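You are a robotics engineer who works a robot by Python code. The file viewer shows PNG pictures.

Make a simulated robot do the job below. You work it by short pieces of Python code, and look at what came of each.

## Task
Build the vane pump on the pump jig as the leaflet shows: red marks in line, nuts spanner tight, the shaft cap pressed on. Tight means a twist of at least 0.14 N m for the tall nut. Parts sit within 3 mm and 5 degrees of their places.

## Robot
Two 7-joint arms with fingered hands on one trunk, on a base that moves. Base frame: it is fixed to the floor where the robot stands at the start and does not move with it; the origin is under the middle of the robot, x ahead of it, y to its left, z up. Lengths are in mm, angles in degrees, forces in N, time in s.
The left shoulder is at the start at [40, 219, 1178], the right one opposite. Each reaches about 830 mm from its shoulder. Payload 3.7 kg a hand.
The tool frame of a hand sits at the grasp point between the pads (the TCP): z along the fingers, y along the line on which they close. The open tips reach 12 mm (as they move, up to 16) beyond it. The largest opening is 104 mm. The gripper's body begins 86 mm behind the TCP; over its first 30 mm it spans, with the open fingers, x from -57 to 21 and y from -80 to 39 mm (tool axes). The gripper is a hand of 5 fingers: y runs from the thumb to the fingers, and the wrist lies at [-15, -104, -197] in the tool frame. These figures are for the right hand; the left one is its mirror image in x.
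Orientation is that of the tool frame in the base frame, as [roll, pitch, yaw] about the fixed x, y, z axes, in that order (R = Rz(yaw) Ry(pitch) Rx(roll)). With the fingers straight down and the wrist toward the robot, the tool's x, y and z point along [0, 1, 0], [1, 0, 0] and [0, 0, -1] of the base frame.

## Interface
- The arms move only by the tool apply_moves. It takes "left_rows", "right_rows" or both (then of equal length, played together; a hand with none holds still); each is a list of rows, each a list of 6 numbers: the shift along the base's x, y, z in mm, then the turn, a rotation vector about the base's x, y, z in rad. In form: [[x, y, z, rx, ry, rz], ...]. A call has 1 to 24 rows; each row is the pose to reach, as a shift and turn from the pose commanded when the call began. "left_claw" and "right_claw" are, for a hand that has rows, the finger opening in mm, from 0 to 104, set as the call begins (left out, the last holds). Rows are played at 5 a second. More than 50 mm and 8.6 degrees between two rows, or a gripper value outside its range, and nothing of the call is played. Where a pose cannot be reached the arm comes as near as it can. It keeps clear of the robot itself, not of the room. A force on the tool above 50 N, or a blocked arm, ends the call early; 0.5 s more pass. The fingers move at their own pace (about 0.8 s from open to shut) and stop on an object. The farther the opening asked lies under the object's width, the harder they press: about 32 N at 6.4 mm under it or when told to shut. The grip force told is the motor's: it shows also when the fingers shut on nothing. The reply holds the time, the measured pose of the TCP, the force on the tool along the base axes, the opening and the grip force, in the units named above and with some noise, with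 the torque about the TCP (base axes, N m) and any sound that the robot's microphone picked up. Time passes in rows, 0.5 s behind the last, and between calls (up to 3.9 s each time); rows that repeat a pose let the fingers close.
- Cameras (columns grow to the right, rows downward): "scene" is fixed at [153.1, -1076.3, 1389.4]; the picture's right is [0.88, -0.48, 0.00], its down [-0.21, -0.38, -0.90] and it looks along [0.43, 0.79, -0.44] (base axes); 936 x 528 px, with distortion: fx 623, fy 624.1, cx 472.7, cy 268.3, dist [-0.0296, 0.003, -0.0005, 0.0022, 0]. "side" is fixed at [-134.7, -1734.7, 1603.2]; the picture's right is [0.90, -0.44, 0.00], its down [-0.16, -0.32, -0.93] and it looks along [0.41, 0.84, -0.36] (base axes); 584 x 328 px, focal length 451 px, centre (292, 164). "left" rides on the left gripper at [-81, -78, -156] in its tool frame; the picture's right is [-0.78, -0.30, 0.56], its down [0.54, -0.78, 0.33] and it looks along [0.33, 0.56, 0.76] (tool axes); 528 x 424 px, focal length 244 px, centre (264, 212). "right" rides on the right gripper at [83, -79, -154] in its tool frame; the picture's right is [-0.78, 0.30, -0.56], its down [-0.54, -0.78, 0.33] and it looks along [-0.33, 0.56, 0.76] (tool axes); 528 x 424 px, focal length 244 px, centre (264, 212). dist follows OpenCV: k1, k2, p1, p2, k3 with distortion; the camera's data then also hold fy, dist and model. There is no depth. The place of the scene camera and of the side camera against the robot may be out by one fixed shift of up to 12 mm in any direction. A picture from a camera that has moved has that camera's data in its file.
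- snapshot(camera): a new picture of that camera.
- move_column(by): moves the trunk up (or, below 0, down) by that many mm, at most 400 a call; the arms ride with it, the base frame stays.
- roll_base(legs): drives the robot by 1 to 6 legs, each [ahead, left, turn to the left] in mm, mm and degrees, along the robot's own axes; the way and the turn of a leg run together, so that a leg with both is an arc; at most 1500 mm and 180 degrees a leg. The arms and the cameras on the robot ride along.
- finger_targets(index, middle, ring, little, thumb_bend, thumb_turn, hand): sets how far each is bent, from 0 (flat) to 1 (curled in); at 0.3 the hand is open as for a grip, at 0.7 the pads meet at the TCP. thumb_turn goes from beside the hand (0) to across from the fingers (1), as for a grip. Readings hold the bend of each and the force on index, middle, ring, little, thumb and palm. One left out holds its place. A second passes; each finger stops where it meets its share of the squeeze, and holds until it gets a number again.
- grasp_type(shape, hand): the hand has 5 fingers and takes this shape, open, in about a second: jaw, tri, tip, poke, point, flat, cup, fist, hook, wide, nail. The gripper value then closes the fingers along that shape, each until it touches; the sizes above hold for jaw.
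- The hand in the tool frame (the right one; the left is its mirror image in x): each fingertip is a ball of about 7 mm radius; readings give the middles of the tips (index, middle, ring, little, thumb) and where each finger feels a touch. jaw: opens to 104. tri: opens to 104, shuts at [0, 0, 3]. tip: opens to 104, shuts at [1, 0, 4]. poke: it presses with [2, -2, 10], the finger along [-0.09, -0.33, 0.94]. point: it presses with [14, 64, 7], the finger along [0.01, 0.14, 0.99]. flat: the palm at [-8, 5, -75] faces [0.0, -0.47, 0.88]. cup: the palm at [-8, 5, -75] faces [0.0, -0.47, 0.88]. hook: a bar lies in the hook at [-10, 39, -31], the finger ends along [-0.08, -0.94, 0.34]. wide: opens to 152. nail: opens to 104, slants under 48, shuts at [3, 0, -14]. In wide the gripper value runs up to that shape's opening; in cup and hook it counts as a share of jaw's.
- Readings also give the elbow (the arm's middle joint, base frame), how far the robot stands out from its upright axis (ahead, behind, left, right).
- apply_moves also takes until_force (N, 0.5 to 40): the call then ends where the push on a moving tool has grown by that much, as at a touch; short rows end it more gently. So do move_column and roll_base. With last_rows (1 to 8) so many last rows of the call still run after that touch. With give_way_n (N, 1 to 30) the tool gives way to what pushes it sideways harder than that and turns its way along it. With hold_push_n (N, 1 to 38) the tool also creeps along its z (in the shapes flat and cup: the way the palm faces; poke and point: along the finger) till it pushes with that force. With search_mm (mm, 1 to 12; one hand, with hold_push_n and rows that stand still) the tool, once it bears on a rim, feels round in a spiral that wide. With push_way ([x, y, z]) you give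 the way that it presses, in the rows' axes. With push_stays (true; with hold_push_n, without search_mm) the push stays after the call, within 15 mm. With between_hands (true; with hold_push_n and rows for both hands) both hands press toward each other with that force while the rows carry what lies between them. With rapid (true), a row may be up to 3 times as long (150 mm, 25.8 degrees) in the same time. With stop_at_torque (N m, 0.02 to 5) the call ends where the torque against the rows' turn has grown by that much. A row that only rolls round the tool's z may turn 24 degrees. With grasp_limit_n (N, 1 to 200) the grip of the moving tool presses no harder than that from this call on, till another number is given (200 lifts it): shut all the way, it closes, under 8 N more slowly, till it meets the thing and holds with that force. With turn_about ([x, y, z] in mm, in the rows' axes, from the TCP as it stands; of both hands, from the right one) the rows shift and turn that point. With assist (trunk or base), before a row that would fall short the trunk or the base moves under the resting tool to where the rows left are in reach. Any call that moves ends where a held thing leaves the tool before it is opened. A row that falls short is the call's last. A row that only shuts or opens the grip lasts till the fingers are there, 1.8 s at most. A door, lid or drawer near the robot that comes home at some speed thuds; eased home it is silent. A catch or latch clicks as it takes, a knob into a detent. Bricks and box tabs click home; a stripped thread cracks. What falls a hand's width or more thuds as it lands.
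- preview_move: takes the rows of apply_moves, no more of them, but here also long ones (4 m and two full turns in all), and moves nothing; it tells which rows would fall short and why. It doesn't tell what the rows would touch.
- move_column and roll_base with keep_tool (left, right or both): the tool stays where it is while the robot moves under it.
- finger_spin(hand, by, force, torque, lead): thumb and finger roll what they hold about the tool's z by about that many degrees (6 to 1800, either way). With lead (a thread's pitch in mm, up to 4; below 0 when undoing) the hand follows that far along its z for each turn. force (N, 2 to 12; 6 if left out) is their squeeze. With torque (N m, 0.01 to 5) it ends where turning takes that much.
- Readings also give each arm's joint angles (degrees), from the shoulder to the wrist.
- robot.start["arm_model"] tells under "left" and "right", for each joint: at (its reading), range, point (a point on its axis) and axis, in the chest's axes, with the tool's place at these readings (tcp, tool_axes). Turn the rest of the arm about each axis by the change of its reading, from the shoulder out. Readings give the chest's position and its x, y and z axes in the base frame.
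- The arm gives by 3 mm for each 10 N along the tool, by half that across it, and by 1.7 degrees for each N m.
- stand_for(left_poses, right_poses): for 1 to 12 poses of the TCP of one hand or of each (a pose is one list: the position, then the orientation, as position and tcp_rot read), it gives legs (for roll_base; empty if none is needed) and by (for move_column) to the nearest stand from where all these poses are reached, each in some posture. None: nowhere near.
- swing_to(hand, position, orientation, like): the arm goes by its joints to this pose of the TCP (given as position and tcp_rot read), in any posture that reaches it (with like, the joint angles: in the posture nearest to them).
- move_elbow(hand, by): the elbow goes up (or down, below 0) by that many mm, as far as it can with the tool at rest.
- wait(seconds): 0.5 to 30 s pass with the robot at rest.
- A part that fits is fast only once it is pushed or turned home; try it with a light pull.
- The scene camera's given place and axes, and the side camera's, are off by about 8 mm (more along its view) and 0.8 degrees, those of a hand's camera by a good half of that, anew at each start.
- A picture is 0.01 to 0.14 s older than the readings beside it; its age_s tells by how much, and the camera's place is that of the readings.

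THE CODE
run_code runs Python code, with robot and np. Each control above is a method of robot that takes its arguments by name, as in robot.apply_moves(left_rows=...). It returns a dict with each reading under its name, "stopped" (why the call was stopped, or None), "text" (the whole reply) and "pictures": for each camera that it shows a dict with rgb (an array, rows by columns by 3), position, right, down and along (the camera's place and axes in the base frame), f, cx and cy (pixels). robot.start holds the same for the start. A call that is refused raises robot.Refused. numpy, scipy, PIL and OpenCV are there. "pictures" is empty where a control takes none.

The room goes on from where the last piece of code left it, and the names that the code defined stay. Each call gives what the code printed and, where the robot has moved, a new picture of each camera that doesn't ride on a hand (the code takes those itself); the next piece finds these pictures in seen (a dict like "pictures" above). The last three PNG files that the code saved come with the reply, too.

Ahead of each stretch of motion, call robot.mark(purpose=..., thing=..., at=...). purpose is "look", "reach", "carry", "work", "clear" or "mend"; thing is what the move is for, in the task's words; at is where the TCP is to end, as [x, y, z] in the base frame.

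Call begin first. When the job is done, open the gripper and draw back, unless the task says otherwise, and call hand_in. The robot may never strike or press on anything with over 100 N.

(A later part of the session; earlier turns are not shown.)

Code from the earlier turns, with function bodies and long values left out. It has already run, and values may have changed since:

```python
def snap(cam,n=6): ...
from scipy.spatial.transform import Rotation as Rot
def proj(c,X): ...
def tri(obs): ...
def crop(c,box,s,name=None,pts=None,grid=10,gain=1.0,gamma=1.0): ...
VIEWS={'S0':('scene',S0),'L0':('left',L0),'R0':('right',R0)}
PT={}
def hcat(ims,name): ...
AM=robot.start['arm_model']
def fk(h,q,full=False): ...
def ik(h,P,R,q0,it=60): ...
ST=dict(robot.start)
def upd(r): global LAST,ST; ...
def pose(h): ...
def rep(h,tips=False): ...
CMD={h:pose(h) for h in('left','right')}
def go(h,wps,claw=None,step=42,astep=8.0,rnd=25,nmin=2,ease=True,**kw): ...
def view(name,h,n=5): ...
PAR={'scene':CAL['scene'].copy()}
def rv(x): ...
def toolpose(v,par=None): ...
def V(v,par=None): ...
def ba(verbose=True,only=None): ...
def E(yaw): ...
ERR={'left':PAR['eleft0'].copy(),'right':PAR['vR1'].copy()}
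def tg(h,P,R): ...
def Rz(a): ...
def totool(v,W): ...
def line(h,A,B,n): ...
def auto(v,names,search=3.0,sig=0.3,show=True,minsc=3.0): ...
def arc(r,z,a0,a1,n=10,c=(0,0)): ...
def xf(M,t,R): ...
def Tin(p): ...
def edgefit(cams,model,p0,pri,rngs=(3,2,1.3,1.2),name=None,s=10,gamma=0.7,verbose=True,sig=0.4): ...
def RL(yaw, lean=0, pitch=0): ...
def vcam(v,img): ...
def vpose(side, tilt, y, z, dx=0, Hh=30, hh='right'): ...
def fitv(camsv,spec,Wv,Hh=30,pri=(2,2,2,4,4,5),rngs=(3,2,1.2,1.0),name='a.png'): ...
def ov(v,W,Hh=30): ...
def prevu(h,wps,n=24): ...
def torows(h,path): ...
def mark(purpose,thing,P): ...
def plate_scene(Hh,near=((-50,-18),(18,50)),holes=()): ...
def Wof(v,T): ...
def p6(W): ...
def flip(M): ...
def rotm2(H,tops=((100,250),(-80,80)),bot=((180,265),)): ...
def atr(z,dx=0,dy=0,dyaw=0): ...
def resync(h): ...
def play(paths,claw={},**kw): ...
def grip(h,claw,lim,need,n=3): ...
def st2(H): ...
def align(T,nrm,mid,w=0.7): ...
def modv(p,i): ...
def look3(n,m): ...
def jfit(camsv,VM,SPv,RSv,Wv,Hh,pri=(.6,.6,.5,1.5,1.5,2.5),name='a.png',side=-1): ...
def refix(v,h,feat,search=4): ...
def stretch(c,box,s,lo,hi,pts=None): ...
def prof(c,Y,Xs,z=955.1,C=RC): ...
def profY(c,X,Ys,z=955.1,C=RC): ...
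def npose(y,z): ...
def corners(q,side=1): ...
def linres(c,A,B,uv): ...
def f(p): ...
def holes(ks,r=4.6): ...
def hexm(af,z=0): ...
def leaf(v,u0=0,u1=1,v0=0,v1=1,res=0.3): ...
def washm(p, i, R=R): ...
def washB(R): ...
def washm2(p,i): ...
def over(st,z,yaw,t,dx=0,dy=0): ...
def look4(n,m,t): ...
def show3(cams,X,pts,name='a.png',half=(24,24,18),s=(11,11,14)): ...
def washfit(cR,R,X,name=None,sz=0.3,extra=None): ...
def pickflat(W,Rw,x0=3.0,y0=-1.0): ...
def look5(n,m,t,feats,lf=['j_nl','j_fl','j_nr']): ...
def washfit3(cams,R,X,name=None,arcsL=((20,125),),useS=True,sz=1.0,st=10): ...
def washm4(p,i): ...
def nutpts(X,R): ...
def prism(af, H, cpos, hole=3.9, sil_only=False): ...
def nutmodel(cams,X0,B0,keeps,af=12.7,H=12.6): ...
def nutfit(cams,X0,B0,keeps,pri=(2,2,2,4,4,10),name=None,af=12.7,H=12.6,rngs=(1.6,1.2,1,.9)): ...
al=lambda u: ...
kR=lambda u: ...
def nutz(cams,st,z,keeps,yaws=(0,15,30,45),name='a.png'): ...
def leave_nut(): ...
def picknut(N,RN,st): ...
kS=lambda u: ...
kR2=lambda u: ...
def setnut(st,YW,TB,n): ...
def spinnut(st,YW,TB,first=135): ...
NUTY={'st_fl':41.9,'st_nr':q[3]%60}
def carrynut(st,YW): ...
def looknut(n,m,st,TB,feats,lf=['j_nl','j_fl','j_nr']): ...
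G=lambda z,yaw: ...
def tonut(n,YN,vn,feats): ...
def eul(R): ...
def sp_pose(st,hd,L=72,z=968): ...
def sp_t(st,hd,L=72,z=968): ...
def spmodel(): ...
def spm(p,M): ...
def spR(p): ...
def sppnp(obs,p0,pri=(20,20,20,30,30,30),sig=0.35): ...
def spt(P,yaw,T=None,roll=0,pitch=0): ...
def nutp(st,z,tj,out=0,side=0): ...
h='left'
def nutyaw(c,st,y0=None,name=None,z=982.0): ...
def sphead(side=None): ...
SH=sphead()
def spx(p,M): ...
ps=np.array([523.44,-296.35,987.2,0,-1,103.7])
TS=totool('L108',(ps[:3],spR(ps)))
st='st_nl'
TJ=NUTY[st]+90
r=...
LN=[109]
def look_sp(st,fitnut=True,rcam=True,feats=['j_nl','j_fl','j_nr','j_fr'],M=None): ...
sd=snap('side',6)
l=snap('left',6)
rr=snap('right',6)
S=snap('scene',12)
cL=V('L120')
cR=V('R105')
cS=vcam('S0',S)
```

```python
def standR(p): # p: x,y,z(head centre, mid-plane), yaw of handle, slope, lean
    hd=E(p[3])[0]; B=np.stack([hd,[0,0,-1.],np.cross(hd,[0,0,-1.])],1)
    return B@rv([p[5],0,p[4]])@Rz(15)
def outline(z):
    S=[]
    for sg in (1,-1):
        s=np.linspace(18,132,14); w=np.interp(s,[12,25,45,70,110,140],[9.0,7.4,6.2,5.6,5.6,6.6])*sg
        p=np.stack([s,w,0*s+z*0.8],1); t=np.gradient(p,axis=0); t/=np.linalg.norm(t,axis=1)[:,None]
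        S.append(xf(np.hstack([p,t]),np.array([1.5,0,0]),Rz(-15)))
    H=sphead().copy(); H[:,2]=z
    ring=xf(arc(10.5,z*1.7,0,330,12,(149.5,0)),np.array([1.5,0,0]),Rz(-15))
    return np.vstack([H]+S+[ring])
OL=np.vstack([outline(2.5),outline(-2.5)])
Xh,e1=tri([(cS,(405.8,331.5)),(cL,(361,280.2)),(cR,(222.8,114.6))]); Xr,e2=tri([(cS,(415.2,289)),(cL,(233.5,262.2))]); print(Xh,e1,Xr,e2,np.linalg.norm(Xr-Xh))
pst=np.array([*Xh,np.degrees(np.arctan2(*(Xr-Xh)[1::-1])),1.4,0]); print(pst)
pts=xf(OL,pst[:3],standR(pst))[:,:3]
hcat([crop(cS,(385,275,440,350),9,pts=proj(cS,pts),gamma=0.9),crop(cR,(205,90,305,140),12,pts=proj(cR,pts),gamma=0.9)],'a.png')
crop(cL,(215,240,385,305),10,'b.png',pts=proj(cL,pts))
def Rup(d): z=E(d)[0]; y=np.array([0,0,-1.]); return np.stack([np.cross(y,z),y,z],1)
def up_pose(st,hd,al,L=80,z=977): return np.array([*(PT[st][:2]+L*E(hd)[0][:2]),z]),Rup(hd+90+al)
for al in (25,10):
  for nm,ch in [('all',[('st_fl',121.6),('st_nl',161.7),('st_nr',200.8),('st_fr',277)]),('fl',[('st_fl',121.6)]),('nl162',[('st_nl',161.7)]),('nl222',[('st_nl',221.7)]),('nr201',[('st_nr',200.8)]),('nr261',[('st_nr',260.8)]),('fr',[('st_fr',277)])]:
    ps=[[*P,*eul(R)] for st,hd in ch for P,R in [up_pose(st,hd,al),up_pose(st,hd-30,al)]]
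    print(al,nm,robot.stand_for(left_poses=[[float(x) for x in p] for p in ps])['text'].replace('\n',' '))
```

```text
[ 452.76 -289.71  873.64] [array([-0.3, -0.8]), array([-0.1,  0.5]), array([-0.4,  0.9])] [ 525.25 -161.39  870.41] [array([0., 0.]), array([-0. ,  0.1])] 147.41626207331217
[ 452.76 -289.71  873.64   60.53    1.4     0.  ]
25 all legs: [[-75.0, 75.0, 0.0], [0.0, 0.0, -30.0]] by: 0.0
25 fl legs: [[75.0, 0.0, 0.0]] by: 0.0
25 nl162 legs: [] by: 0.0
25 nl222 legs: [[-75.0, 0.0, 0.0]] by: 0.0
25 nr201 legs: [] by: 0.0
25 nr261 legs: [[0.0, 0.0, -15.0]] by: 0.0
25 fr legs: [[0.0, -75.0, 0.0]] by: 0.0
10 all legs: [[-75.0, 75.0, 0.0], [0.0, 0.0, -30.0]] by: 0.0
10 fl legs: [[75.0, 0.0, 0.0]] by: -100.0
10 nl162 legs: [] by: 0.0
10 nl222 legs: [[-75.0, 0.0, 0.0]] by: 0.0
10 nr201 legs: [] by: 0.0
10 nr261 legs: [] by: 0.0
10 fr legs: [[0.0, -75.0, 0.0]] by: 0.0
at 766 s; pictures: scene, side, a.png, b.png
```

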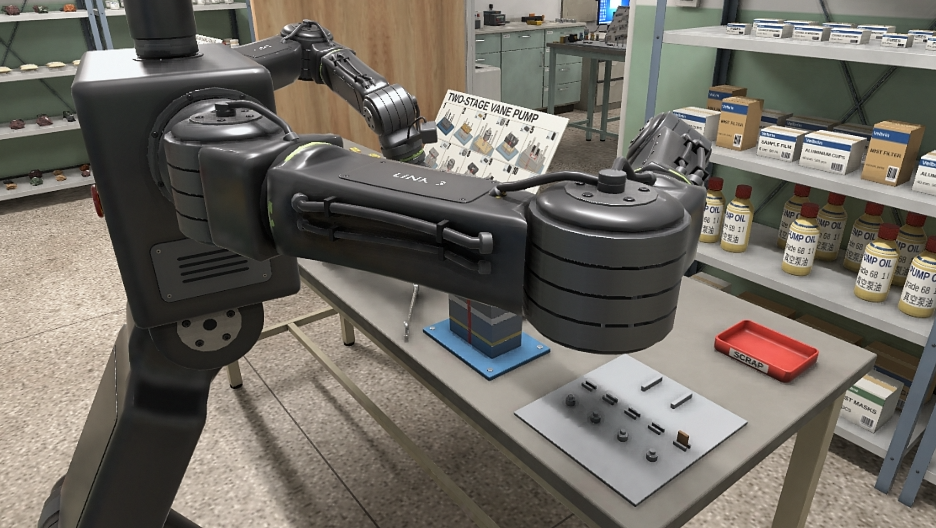

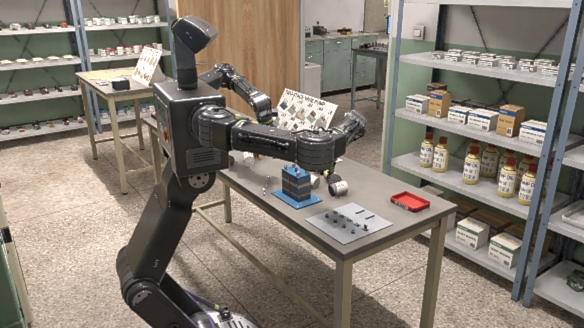

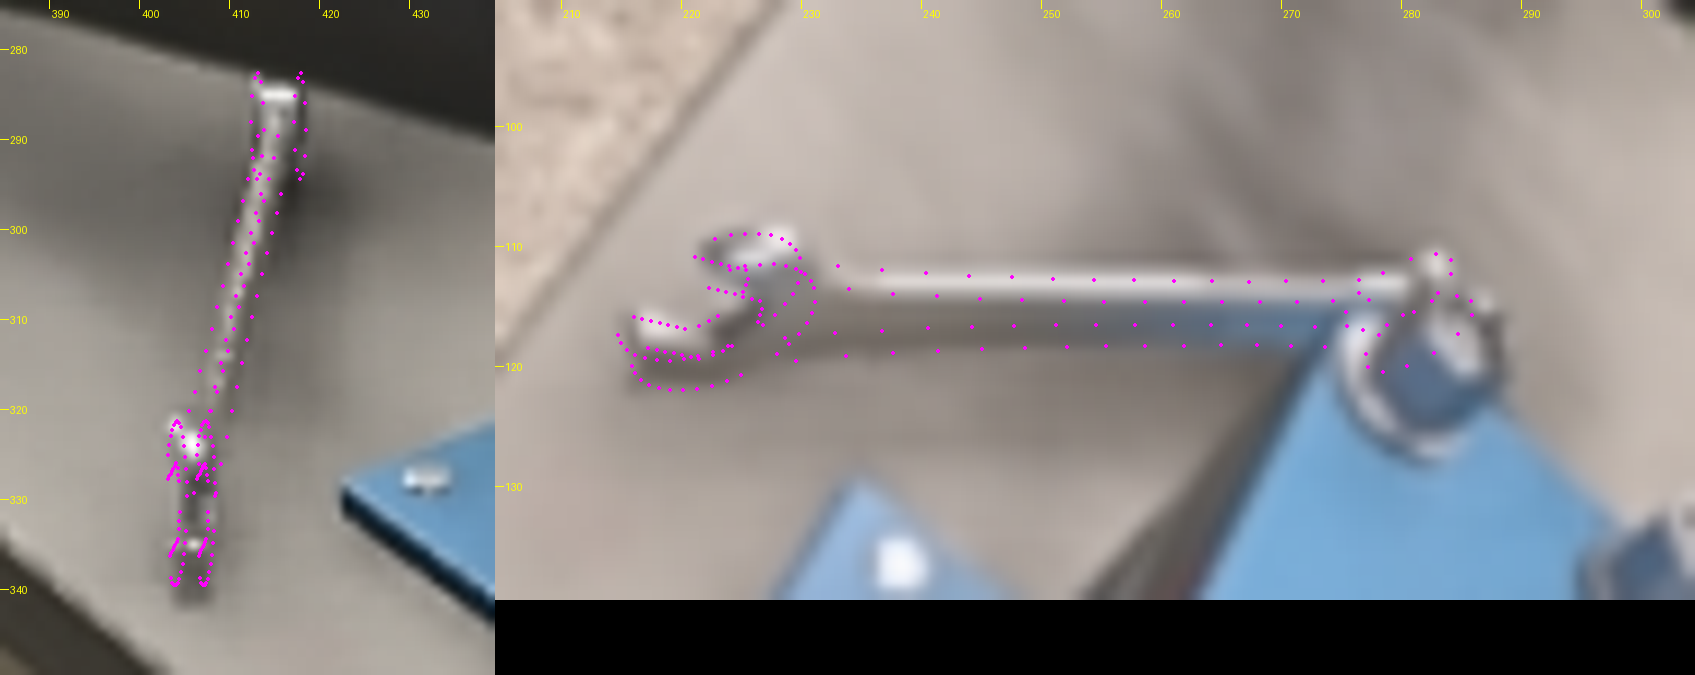

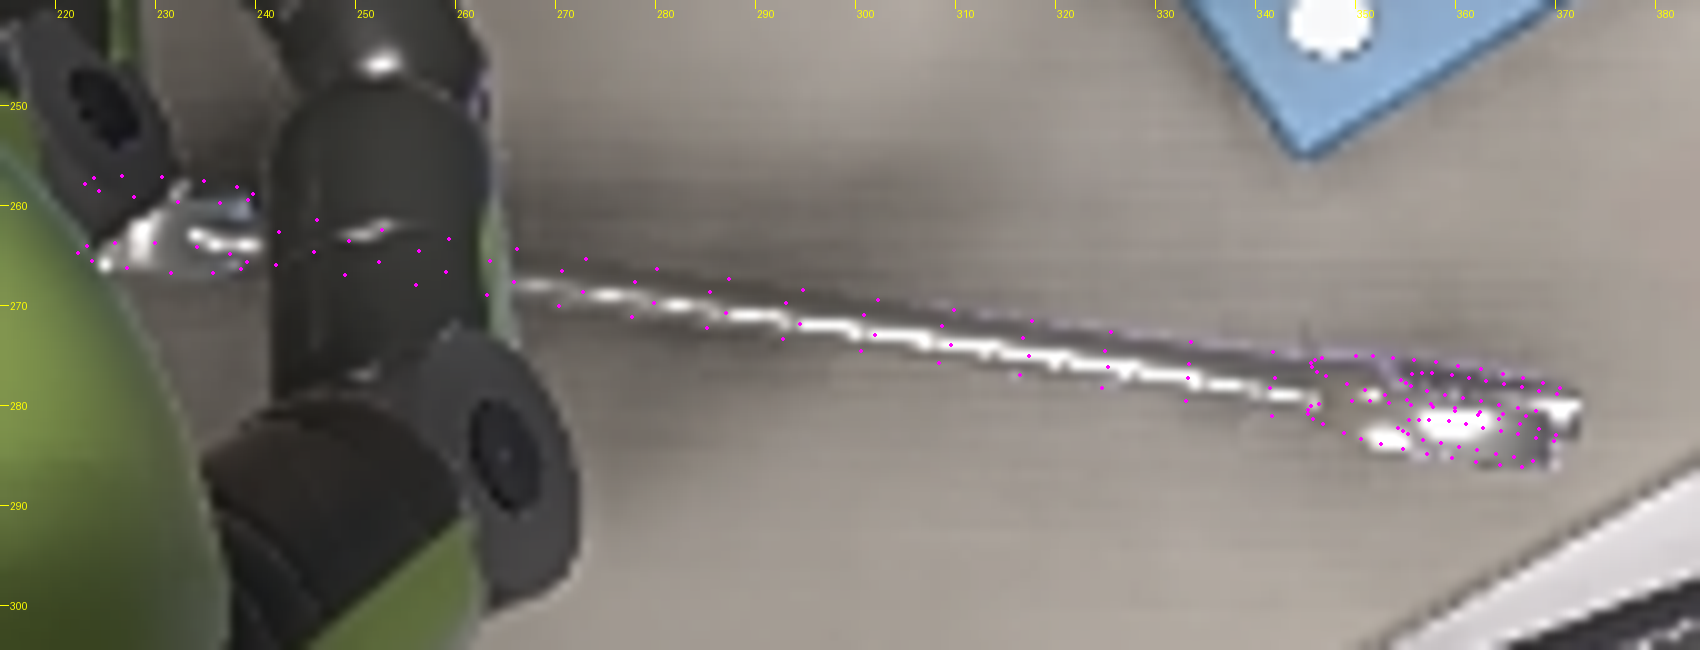

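```python
h='left'; ERR['left']=PAR['vL120'].copy(); ERR['right']=PAR['vR105'].copy()
pst[:2]-=1.0*E(pst[3])[0][:2]
Rst=standR(pst); AL=25; LG=82
Gp=pst[:3]+Rst@(Rz(-15)@np.array([LG,0,0])+[1.5,0,0]); R0=RL(pst[3]-90,AL); print(Gp)
P0=Gp-R0@np.array([0,0,3.8])
TS=(R0.T@(pst[:3]+Rst@[0,0,2.5]-P0),R0.T@Rst); print(TS[0])
pick=tg(h,P0,R0); pre=tg(h,P0+[0,0,45],R0); up=tg(h,P0+[0,0,110],R0)
def chain(name,wps):
    print('==',name); return prevu(h,wps)
fl=[spt(nutp('st_fl',1000,136.6,30),136.6),spt(nutp('st_fl',979,136.6),136.6)]
chain('pick',[pre,pick,up])
chain('fl',[pre,pick,up]+fl+[spt(nutp('st_fl',979,111),111)])
chain('nl',[pre,pick,up]+fl+[spt(nutp('st_nl',1000,176.7,30),176.7),spt(nutp('st_nl',979,176.7),176.7),spt(nutp('st_nl',979,146),146)])
chain('nr',[pre,up]+fl[:1]+[spt(nutp('st_nl',1000,176.7,30),176.7),spt(nutp('st_nr',1000,215.8,30),215.8),spt(nutp('st_nr',979,215.8),215.8),spt(nutp('st_nr',979,185),185)])
```

```text
[ 493.3  -217.96  871.21]
[-76.62  -2.5   36.85]
== pick
10 rows: every row is in reach
left fingertips at the last pose, as now bent (base frame): [[499.0, -217.0, 998.0], [507.0, -188.0, 1033.0], [515.0, -171.0, 1032.0], [519.0, -159.0, 1031.0], [492.0, -210.0, 1002.0]]
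== fl
27 rows: every row is in reach
left fingertips at the last pose, as now bent (base frame): [[573.0, -228.0, 971.0], [606.0, -196.0, 980.0], [603.0, -178.0, 981.0], [602.0, -165.0, 983.0], [577.0, -225.0, 981.0]]
== nl
34 rows: every row is in reach
left fingertips at the last pose, as now bent (base frame): [[484.0, -246.0, 971.0], [492.0, -201.0, 980.0], [480.0, -188.0, 981.0], [471.0, -178.0, 983.0], [486.0, -241.0, 981.0]]
== nr
36 rows: left hand would fall short: row 18, 19, 20, 21, 22 (row 18: joint 4, 7 at its end (1 is at the shoulder); short by 51.0 mm and 15.0 degrees; another posture of the arm reaches the last pose; with assist the robot looks for a place from which the rows are in reach)
left fingertips at the last pose, as now bent (base frame): [[459.0, -372.0, 971.0], [437.0, -332.0, 980.0], [419.0, -329.0, 981.0], [406.0, -327.0, 983.0], [457.0, -367.0, 981.0]]
at 766 s; pictures: scene, side
```

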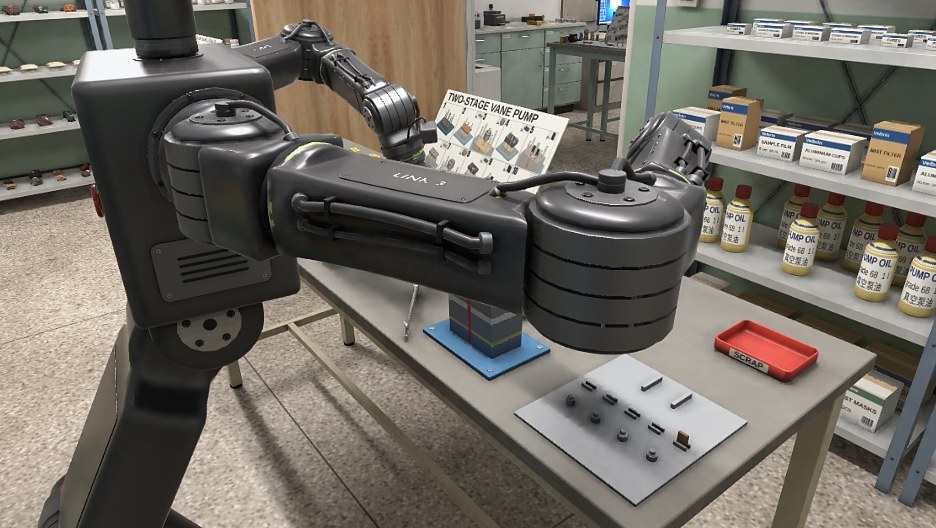

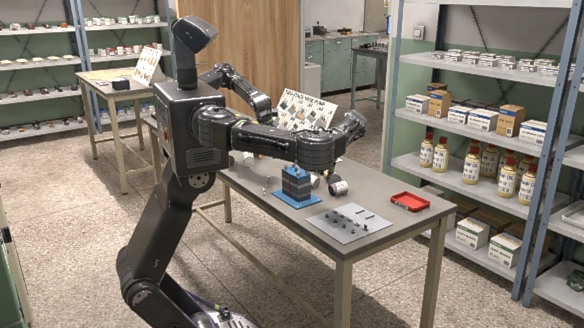

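```python
print(ST['left_joint angles'],ST['chest position'])
CP=np.array(ST['chest position']); 
def tochest(P,R,cp,yaw=0): Rb=Rz(yaw); return Rb.T@(P-cp),Rb.T@R
q0=np.array(ST['left_joint angles']); p,r=fk('left',q0); print(p+CP,pose('left')[0])
def truepose(t): e=ERR['left']; return t[0]+e[:3],rv(e[3:])@t[1]
rg=np.array(AM['left']['range'])
def sols(P,R,cp,yaw=0,n=40,seed=0):
    rs=np.random.RandomState(seed); Pc,Rc=tochest(P,R,cp,yaw); out=[]
    for k in range(n):
        q,e,m=ik('left',Pc,Rc,rg[:,0]+rs.rand(7)*(rg[:,1]-rg[:,0]),it=45)
        if e<1.5:
            el=Rz(yaw)@fk('left',q,True)[2][3]+cp
            if not any(np.abs(q-o[0]).max()<25 for o in out): out.append((q,m,el))
    return out
# continuous branch
q=q0.copy(); seq=[('pre',pre),('pick',pick),('up',up),('flo',fl[0]),('fl',fl[1]),('fl-25',spt(nutp('st_fl',979,111),111)),('nl',spt(nutp('st_nl',979,176.7),176.7)),('nr',spt(nutp('st_nr',979,215.8),215.8)),('nr261',spt(nutp('st_nr',979,275.8),275.8)),('fr',spt(nutp('st_fr',979,292),292))]
prev=CMD['left']
for nm,t in seq:
    for P,R in line('left',prev,t,8): q,e,m=ik('left',*tochest(*truepose((P,R)),CP),q,it=20)
    prev=t; f=fk('left',q,True); print(nm,np.round(q),'err %.1f'%e,'elbow',np.round(f[2][3]+CP),'wrist',np.round(f[2][5]+CP))
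for nm,t in seq[-3:]:
    print(nm)
    for q,m,el in sols(*truepose(t),CP+[-60,-60,0]): print('   ',np.round(q),round(m),np.round(el))
```

```text
[97.3, 45.6, -106.5, 131.1, 71.3, -69.8, 96.9] [172.4, -328.6, 1229.8]
[ 514.25 -226.52  976.64] [ 514.3 -227.5  975.3]
pre [ 52.  67. -81. 134.  52. -38.  51.] err 0.0 elbow [ 323.  178. 1146.] wrist [ 451.  -81. 1092.]
pick [ 35.  64. -70. 128.  48. -38.  45.] err 0.0 elbow [ 308.  169. 1105.] wrist [ 451.  -81. 1047.]
up [ 44.  67. -58. 139.  65. -52.  47.] err 0.0 elbow [ 315.  179. 1138.] wrist [ 451.  -81. 1157.]
flo [ 53.  54. -65. 102. 121. -82.  94.] err 0.0 elbow [ 379.  138. 1116.] wrist [ 603.  -51. 1102.]
fl [ 52.  47. -64.  95. 118. -83.  94.] err 0.0 elbow [ 397.  113. 1096.] wrist [ 625.  -72. 1081.]
fl-25 [  70.   30.  -82.   65.  123. -103.   67.] err 0.0 elbow [ 480.   32. 1134.] wrist [ 725. -121. 1081.]
nl [ 31.  64. -64. 139.  73. -38. 155.] err 0.0 elbow [ 298.  170. 1101.] wrist [ 416.  -98. 1081.]
nr [-34. -16. -45. 136. -13. -67. 152.] err 0.0 elbow [  55. -210.  973.] wrist [ 313. -300. 1081.]
nr261 [-22. -23. -58.  89. -83. -80. 172.] err 213.0 elbow [ 116. -247.  961.] wrist [ 288. -485.  971.]
fr [   2.  -23.  -42.   75.  -75. -100.  172.] err 307.8 elbow [ 238. -244.  944.] wrist [ 444. -453.  939.]
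nr
    [  48.   33.  -91.  138.    4.  -70. -120.] 6 [ 357.  -13. 1044.]
    [-20. -14. -28. 138.   4. -78. 149.] 6 [  62. -251.  937.]
    [  75.   27. -117.  138.    2.  -69.  -92.] 6 [ 430.  -40. 1148.]
nr261
    [  17.  -22.  -64.   92.  -47. -103. -117.] 1 [ 243. -302.  957.]
    [  84.  -21. -114.   92. -136.  105.  133.] 2 [ 438. -298. 1192.]
fr
    [  55.  -22.  -84.   67.    2. -114.  -77.] 1 [ 388. -304. 1070.]
at 766 s; pictures: none, as the robot has not moved
```

```python
mark('mend','spanner',pick)
upd(robot.grasp_type(shape='tri',hand='left'))
pre=tg(h,P0+[0,0,36],R0)
go(h,[tg(h,P0+[4,0,75],R0),pre],claw=24,grasp_limit_n=25,step=30,astep=7); rep(h,True)
view('L121','left',10); auto('L121',['j_nl','j_fl','j_nr'],3,minsc=6); view('R106','right',8); PAR['vR106']=PAR['vR105'].copy(); ba(False); print(PAR['vL121']); ERR[h]=PAR['vL121'].copy(); S=snap('scene',8)
cL=V('L121'); cS=vcam('S0',S); pts=xf(OL,pst[:3],Rst)[:,:3]; P,R=toolpose('L121'); tp=P+np.array(ST['left_fingertips'])@R.T
print('tips rel shank (along, across, up)',[np.round([(t-Gp)@E(pst[3])[0],(t-Gp)@E(pst[3])[1],t[2]-Gp[2]],1) for t in tp])
hcat([crop(cL,(200,170,420,330),5,pts=proj(cL,pts),grid=20),crop(cS,(370,250,450,350),7,grid=20,gamma=0.8)],'a.png')
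```

```text
left t 769.9 P [ 493.4 -216.3  910.9] yaw -29.8 z [-0.21 -0.37 -0.91] F [0.5, -0.5, -0.5] T [0.0, 0.04, 0.0] w 23.1 ff [0.1, 0.1, 0.1, 0.1, 0.0, 0.0] q [78.7, 65.8, -113.5, 132.2, 42.3, -27.7, 65.6] stop None
  tips [[-8.7, 19.0, 4.2], [9.1, 19.4, 4.2], [24.7, -6.7, -55.0], [37.1, -7.7, -61.7], [-0.9, -20.4, 3.0]] bend [0.61, 0.61, 0.95, 0.96, 0.61, 1.0]
[-1.95 -1.33  2.29 -0.35  0.04 -0.03]
tips rel shank (along, across, up) [array([ -8.2, -18.1,  39.1]), array([  7.9, -18.6,  31.5]), array([47.3,  7.3, 78.5]), array([61.4,  8.2, 79.3]), array([-0.4, 21.2, 36.8])]
at 770 s; pictures: scene, side, f.png, a.png
```

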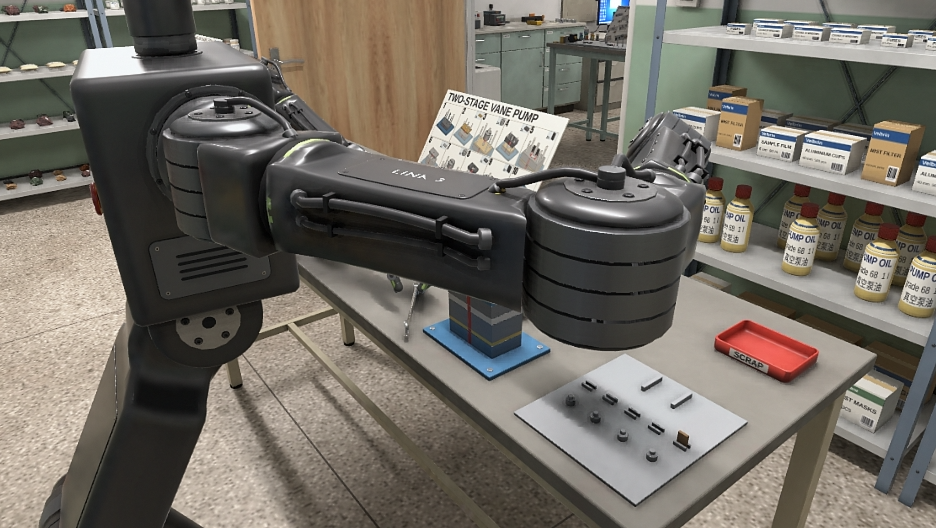

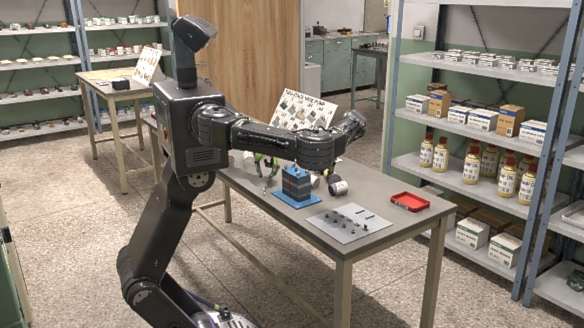

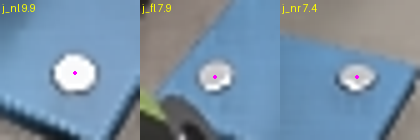

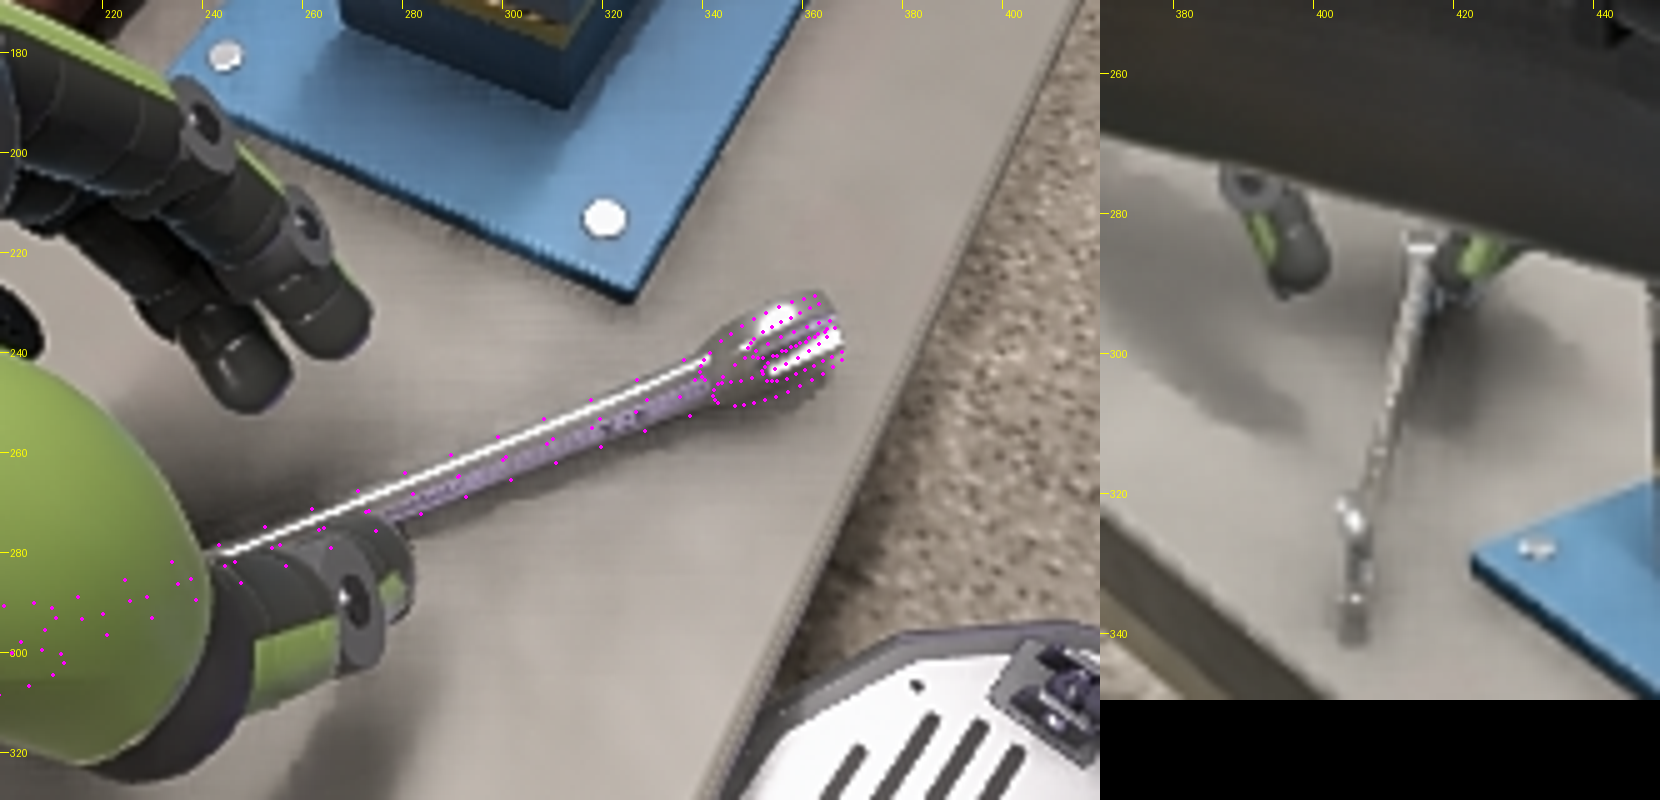

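```python
import inspect
from PIL import Image
c=snap('left',6)
print(c.keys() if isinstance(c,dict) else type(c))
Image.fromarray(np.clip(c['rgb'],0,255).astype(np.uint8)).resize((1056,848),Image.LANCZOS).save('a.png')
s=snap('scene',4); Image.fromarray(np.clip(s['rgb'],0,255).astype(np.uint8)).save('b.png')
rep('left',True); rep('right',True)
```

```text
dict_keys(['position', 'right', 'down', 'along', 'f', 'cx', 'cy', 'age_s', 'rgb'])
left t 769.9 P [ 493.4 -216.3  910.9] yaw -29.8 z [-0.21 -0.37 -0.91] F [0.5, -0.5, -0.5] T [0.0, 0.04, 0.0] w 23.1 ff [0.1, 0.1, 0.1, 0.1, 0.0, 0.0] q [78.7, 65.8, -113.5, 132.2, 42.3, -27.7, 65.6] stop None
  tips [[-8.7, 19.0, 4.2], [9.1, 19.4, 4.2], [24.7, -6.7, -55.0], [37.1, -7.7, -61.7], [-0.9, -20.4, 3.0]] bend [0.61, 0.61, 0.95, 0.96, 0.61, 1.0]
right t 769.9 P [ 575.4 -535.9 1018.3] yaw 99.7 z [-0. -0. -1.] F [0.4, 0.4, -0.1] T [0.02, -0.01, 0.0] w 19.7 ff [0.0, 0.1, 0.0, 0.0, 0.0, 0.1] q [87.9, 62.1, -90.2, 104.1, 121.4, -69.7, -64.1] stop None
  tips [[-0.7, 16.5, 3.1], [-9.6, -3.1, -47.2], [-25.3, -7.6, -55.3], [-36.7, -7.8, -62.7], [-1.6, -16.6, 2.9]] bend [0.62, 0.93, 0.95, 0.96, 0.62, 1.0]
at 770 s; pictures: a.png, b.png
```

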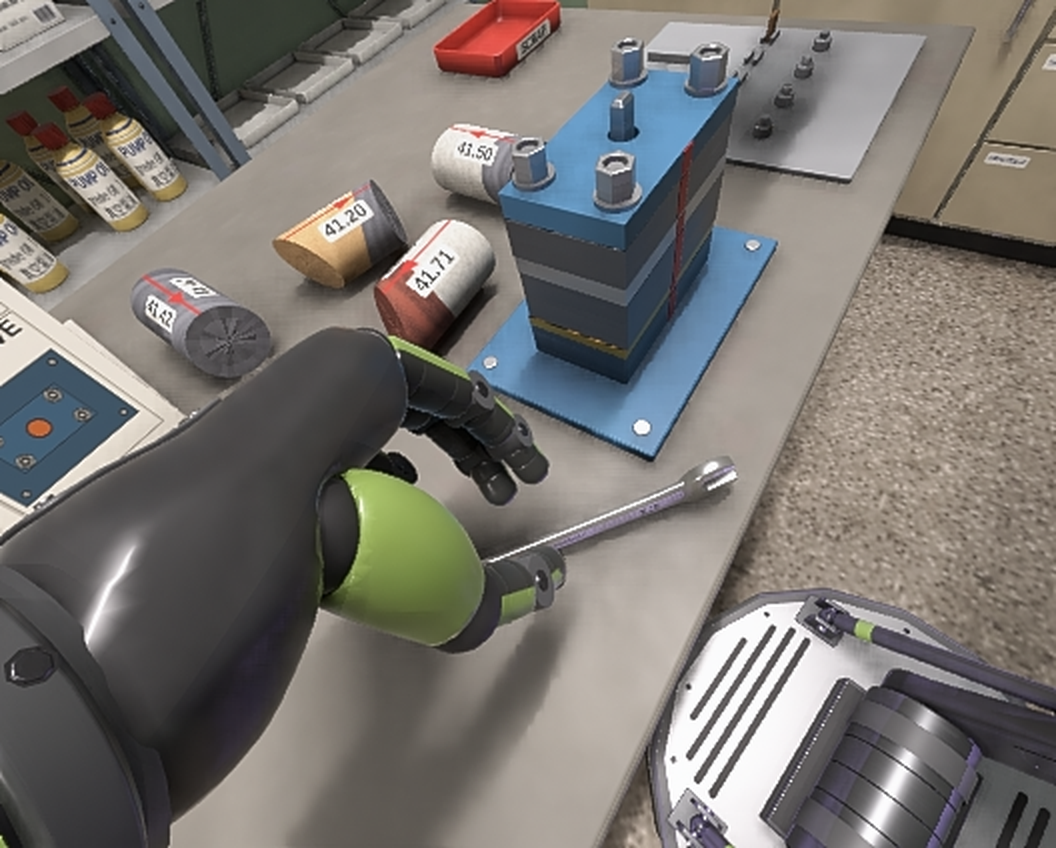

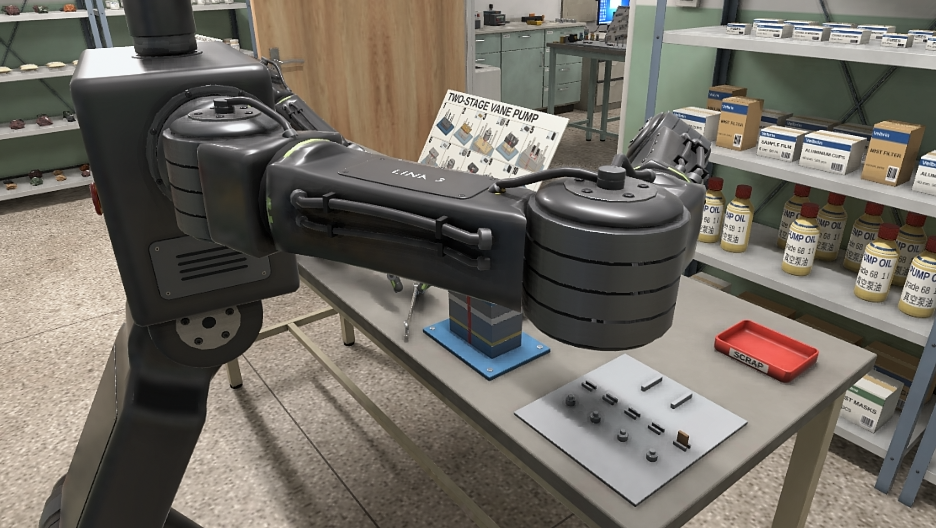

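```python
h='left'
mark('mend','spanner',P0)
go(h,[tg(h,P0+[0,0,0.6],R0)],step=12,until_force=3); rep(h,True)
if LAST.get('stopped') is None:
    print(grip(h,0,25,12))
view('L122','left',6)
c=V('L122') if 'vL122' in PAR else VIEWS['L122'][1]
crop(VIEWS['L122'][1],(200,170,400,330),5,'a.png')
```

```text
left t 771.7 P [ 494.6 -217.2  876.4] yaw -29.4 z [-0.21 -0.37 -0.91] F [0.0, 0.1, 1.2] T [0.03, 0.0, -0.03] w 23.0 ff [0.0, 0.9, 0.0, 0.1, 0.1, 0.1] q [71.2, 63.8, -111.4, 128.0, 34.9, -25.5, 68.7] stop None
  tips [[-8.7, 19.0, 4.2], [9.1, 18.2, 3.8], [24.7, -6.7, -55.0], [37.1, -7.7, -61.7], [-0.9, -20.4, 3.0]] bend [0.61, 0.61, 0.95, 0.96, 0.61, 1.0]
left t 773.4 P [ 494.4 -217.1  876.1] yaw -29.4 z [-0.21 -0.37 -0.91] F [-0.5, -0.6, -0.7] T [0.01, 0.01, 0.01] w 0.4 ff [8.3, 8.0, 0.0, 0.0, 15.7, 0.1] q [71.1, 63.8, -111.4, 128.0, 34.8, -25.5, 68.8] stop None
  tips [[-9.2, 4.9, 4.0], [10.5, 6.9, 2.4], [25.1, -7.1, -60.5], [34.6, -7.8, -66.1], [-0.2, -7.3, 2.9]] bend [0.7, 0.7, 0.98, 0.99, 0.69, 1.0]
True
at 773 s; pictures: scene, side, a.png
```

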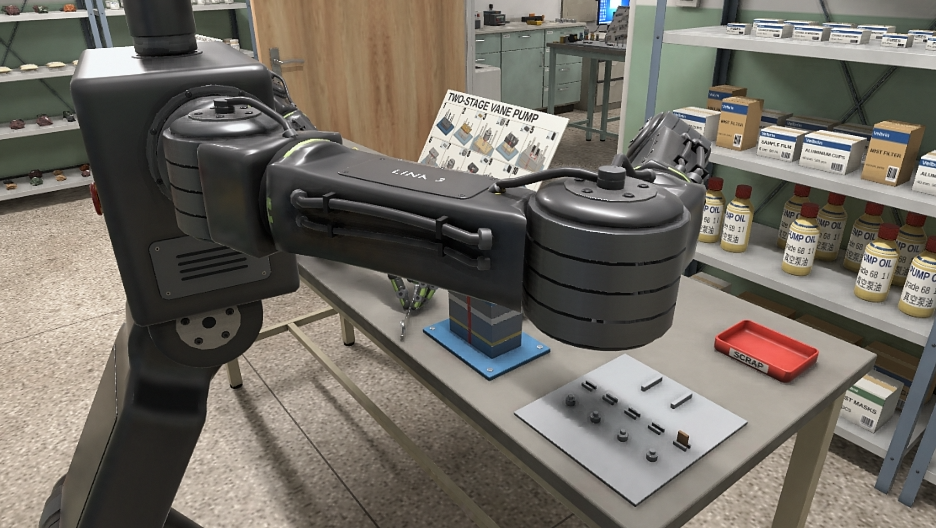

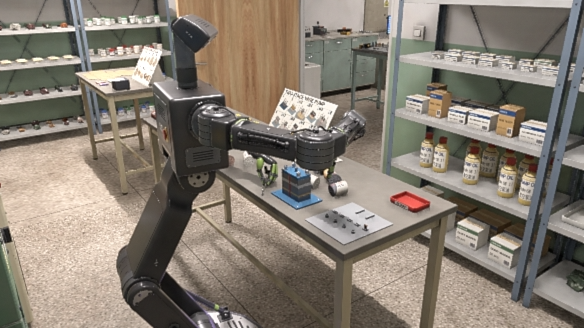

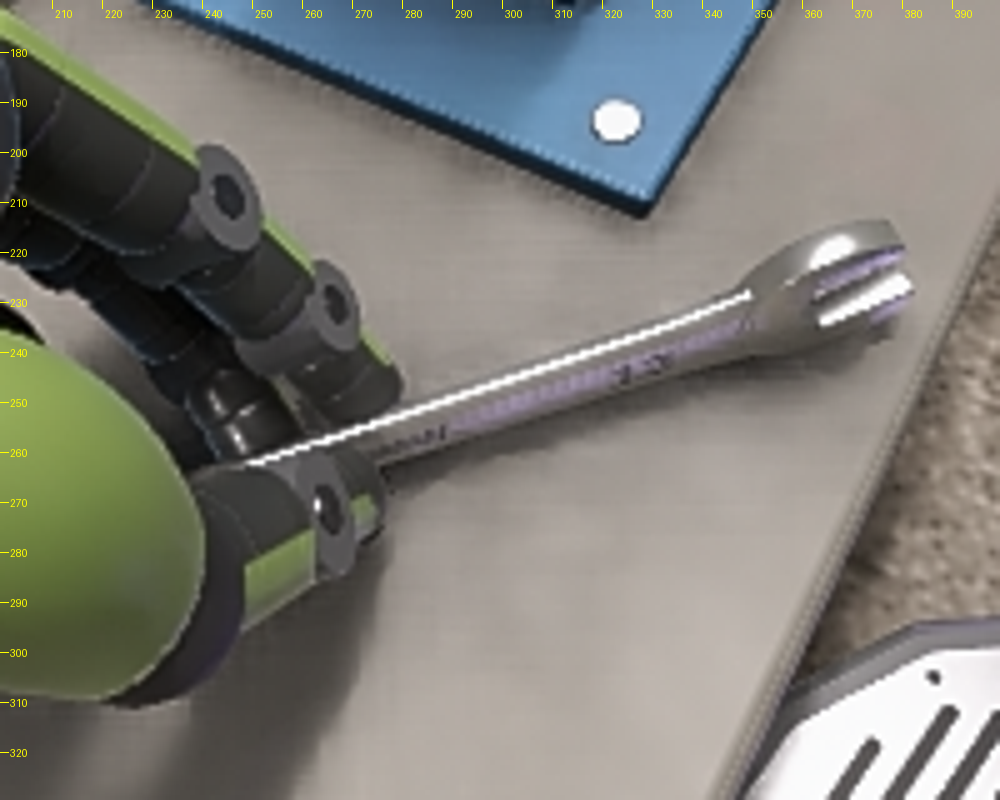

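```python
mark('carry','spanner',P0+[0,20,120])
go(h,[tg(h,P0+[0,0,25],R0),tg(h,P0+[0,20,120],R0)],step=25); rep(h,True)
view('L123','left',8)
auto('L123',['j_nl','j_fl','j_nr','j_fr'],3,minsc=7,show=False); ba(False); print(PAR['vL123'])
c=V('L123')
W=Wof('L123',TS); 
pts=xf(outline(0),W[0],W[1])[:,:3]
hcat([crop(c,(230,170,400,300),6,pts=proj(c,pts))],'a.png')
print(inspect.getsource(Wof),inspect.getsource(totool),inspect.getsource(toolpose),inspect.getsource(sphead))
```

```text
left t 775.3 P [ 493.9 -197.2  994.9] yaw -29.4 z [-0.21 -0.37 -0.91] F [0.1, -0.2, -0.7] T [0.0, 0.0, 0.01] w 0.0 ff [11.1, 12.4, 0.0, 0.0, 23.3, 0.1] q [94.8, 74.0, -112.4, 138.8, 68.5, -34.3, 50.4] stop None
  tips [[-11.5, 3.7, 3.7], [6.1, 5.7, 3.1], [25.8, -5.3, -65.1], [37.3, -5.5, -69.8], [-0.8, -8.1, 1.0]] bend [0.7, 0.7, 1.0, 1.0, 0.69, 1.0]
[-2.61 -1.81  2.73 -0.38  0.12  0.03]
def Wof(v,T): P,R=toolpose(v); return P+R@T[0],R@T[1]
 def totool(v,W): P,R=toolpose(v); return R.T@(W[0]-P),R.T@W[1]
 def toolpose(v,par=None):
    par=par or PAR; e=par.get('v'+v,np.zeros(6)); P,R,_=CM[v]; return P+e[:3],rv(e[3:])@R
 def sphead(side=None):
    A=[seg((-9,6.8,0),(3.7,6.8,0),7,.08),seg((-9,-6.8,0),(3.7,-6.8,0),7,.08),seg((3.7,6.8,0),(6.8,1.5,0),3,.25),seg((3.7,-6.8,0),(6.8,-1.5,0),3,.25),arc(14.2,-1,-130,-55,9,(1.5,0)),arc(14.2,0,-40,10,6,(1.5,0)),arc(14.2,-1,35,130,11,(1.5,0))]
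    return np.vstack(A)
at 775 s; pictures: scene, side, a.png
```

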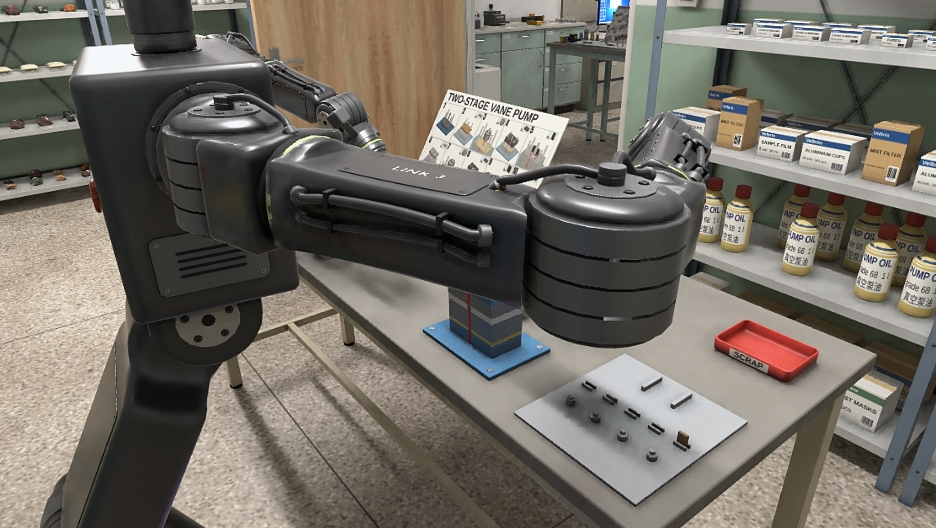

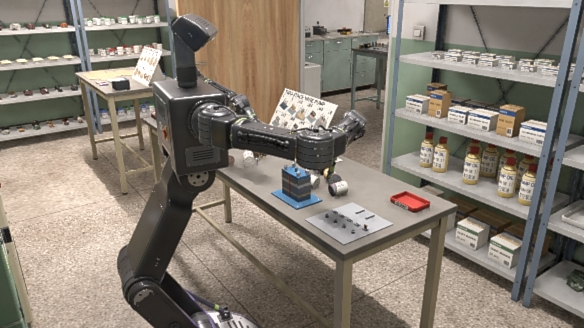

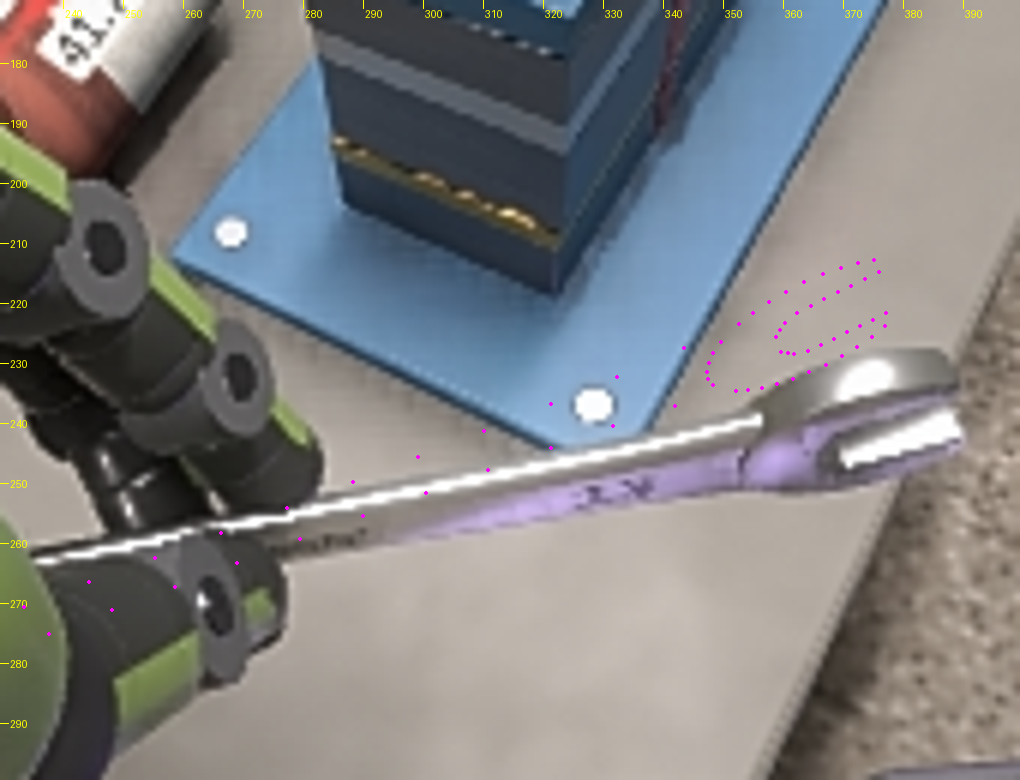

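```python
view('R123','right',10); auto('R123',['j_nl','j_fl','j_nr','j_fr'],3,minsc=7,show=False); ba(False); print(PAR['vR123'],ERR['right'])
cr=V('R123')
Image.fromarray(np.clip(cr['rgb'],0,255).astype(np.uint8)).resize((1056,848),Image.LANCZOS).save('b.png')
u=proj(cr,W[0])[0]; print(u)
u=u.astype(int)
crop(cr,(u[0]-50,u[1]-40,u[0]+50,u[1]+40),10,'a.png',pts=proj(cr,pts))
view('L123b','left',8); PAR['vL123b']=PAR['vL123'].copy()
print(np.abs(V('L123b')['rgb']-c['rgb'])[220:270,280:400].mean())
```

```text
[-1.74 -1.03 -2.34  0.44 -1.   -1.63] [-1.74 -1.03 -2.34  0.44 -1.   -1.63]
[265.    51.73]
1.9282777
at 775 s; pictures: b.png, a.png
```

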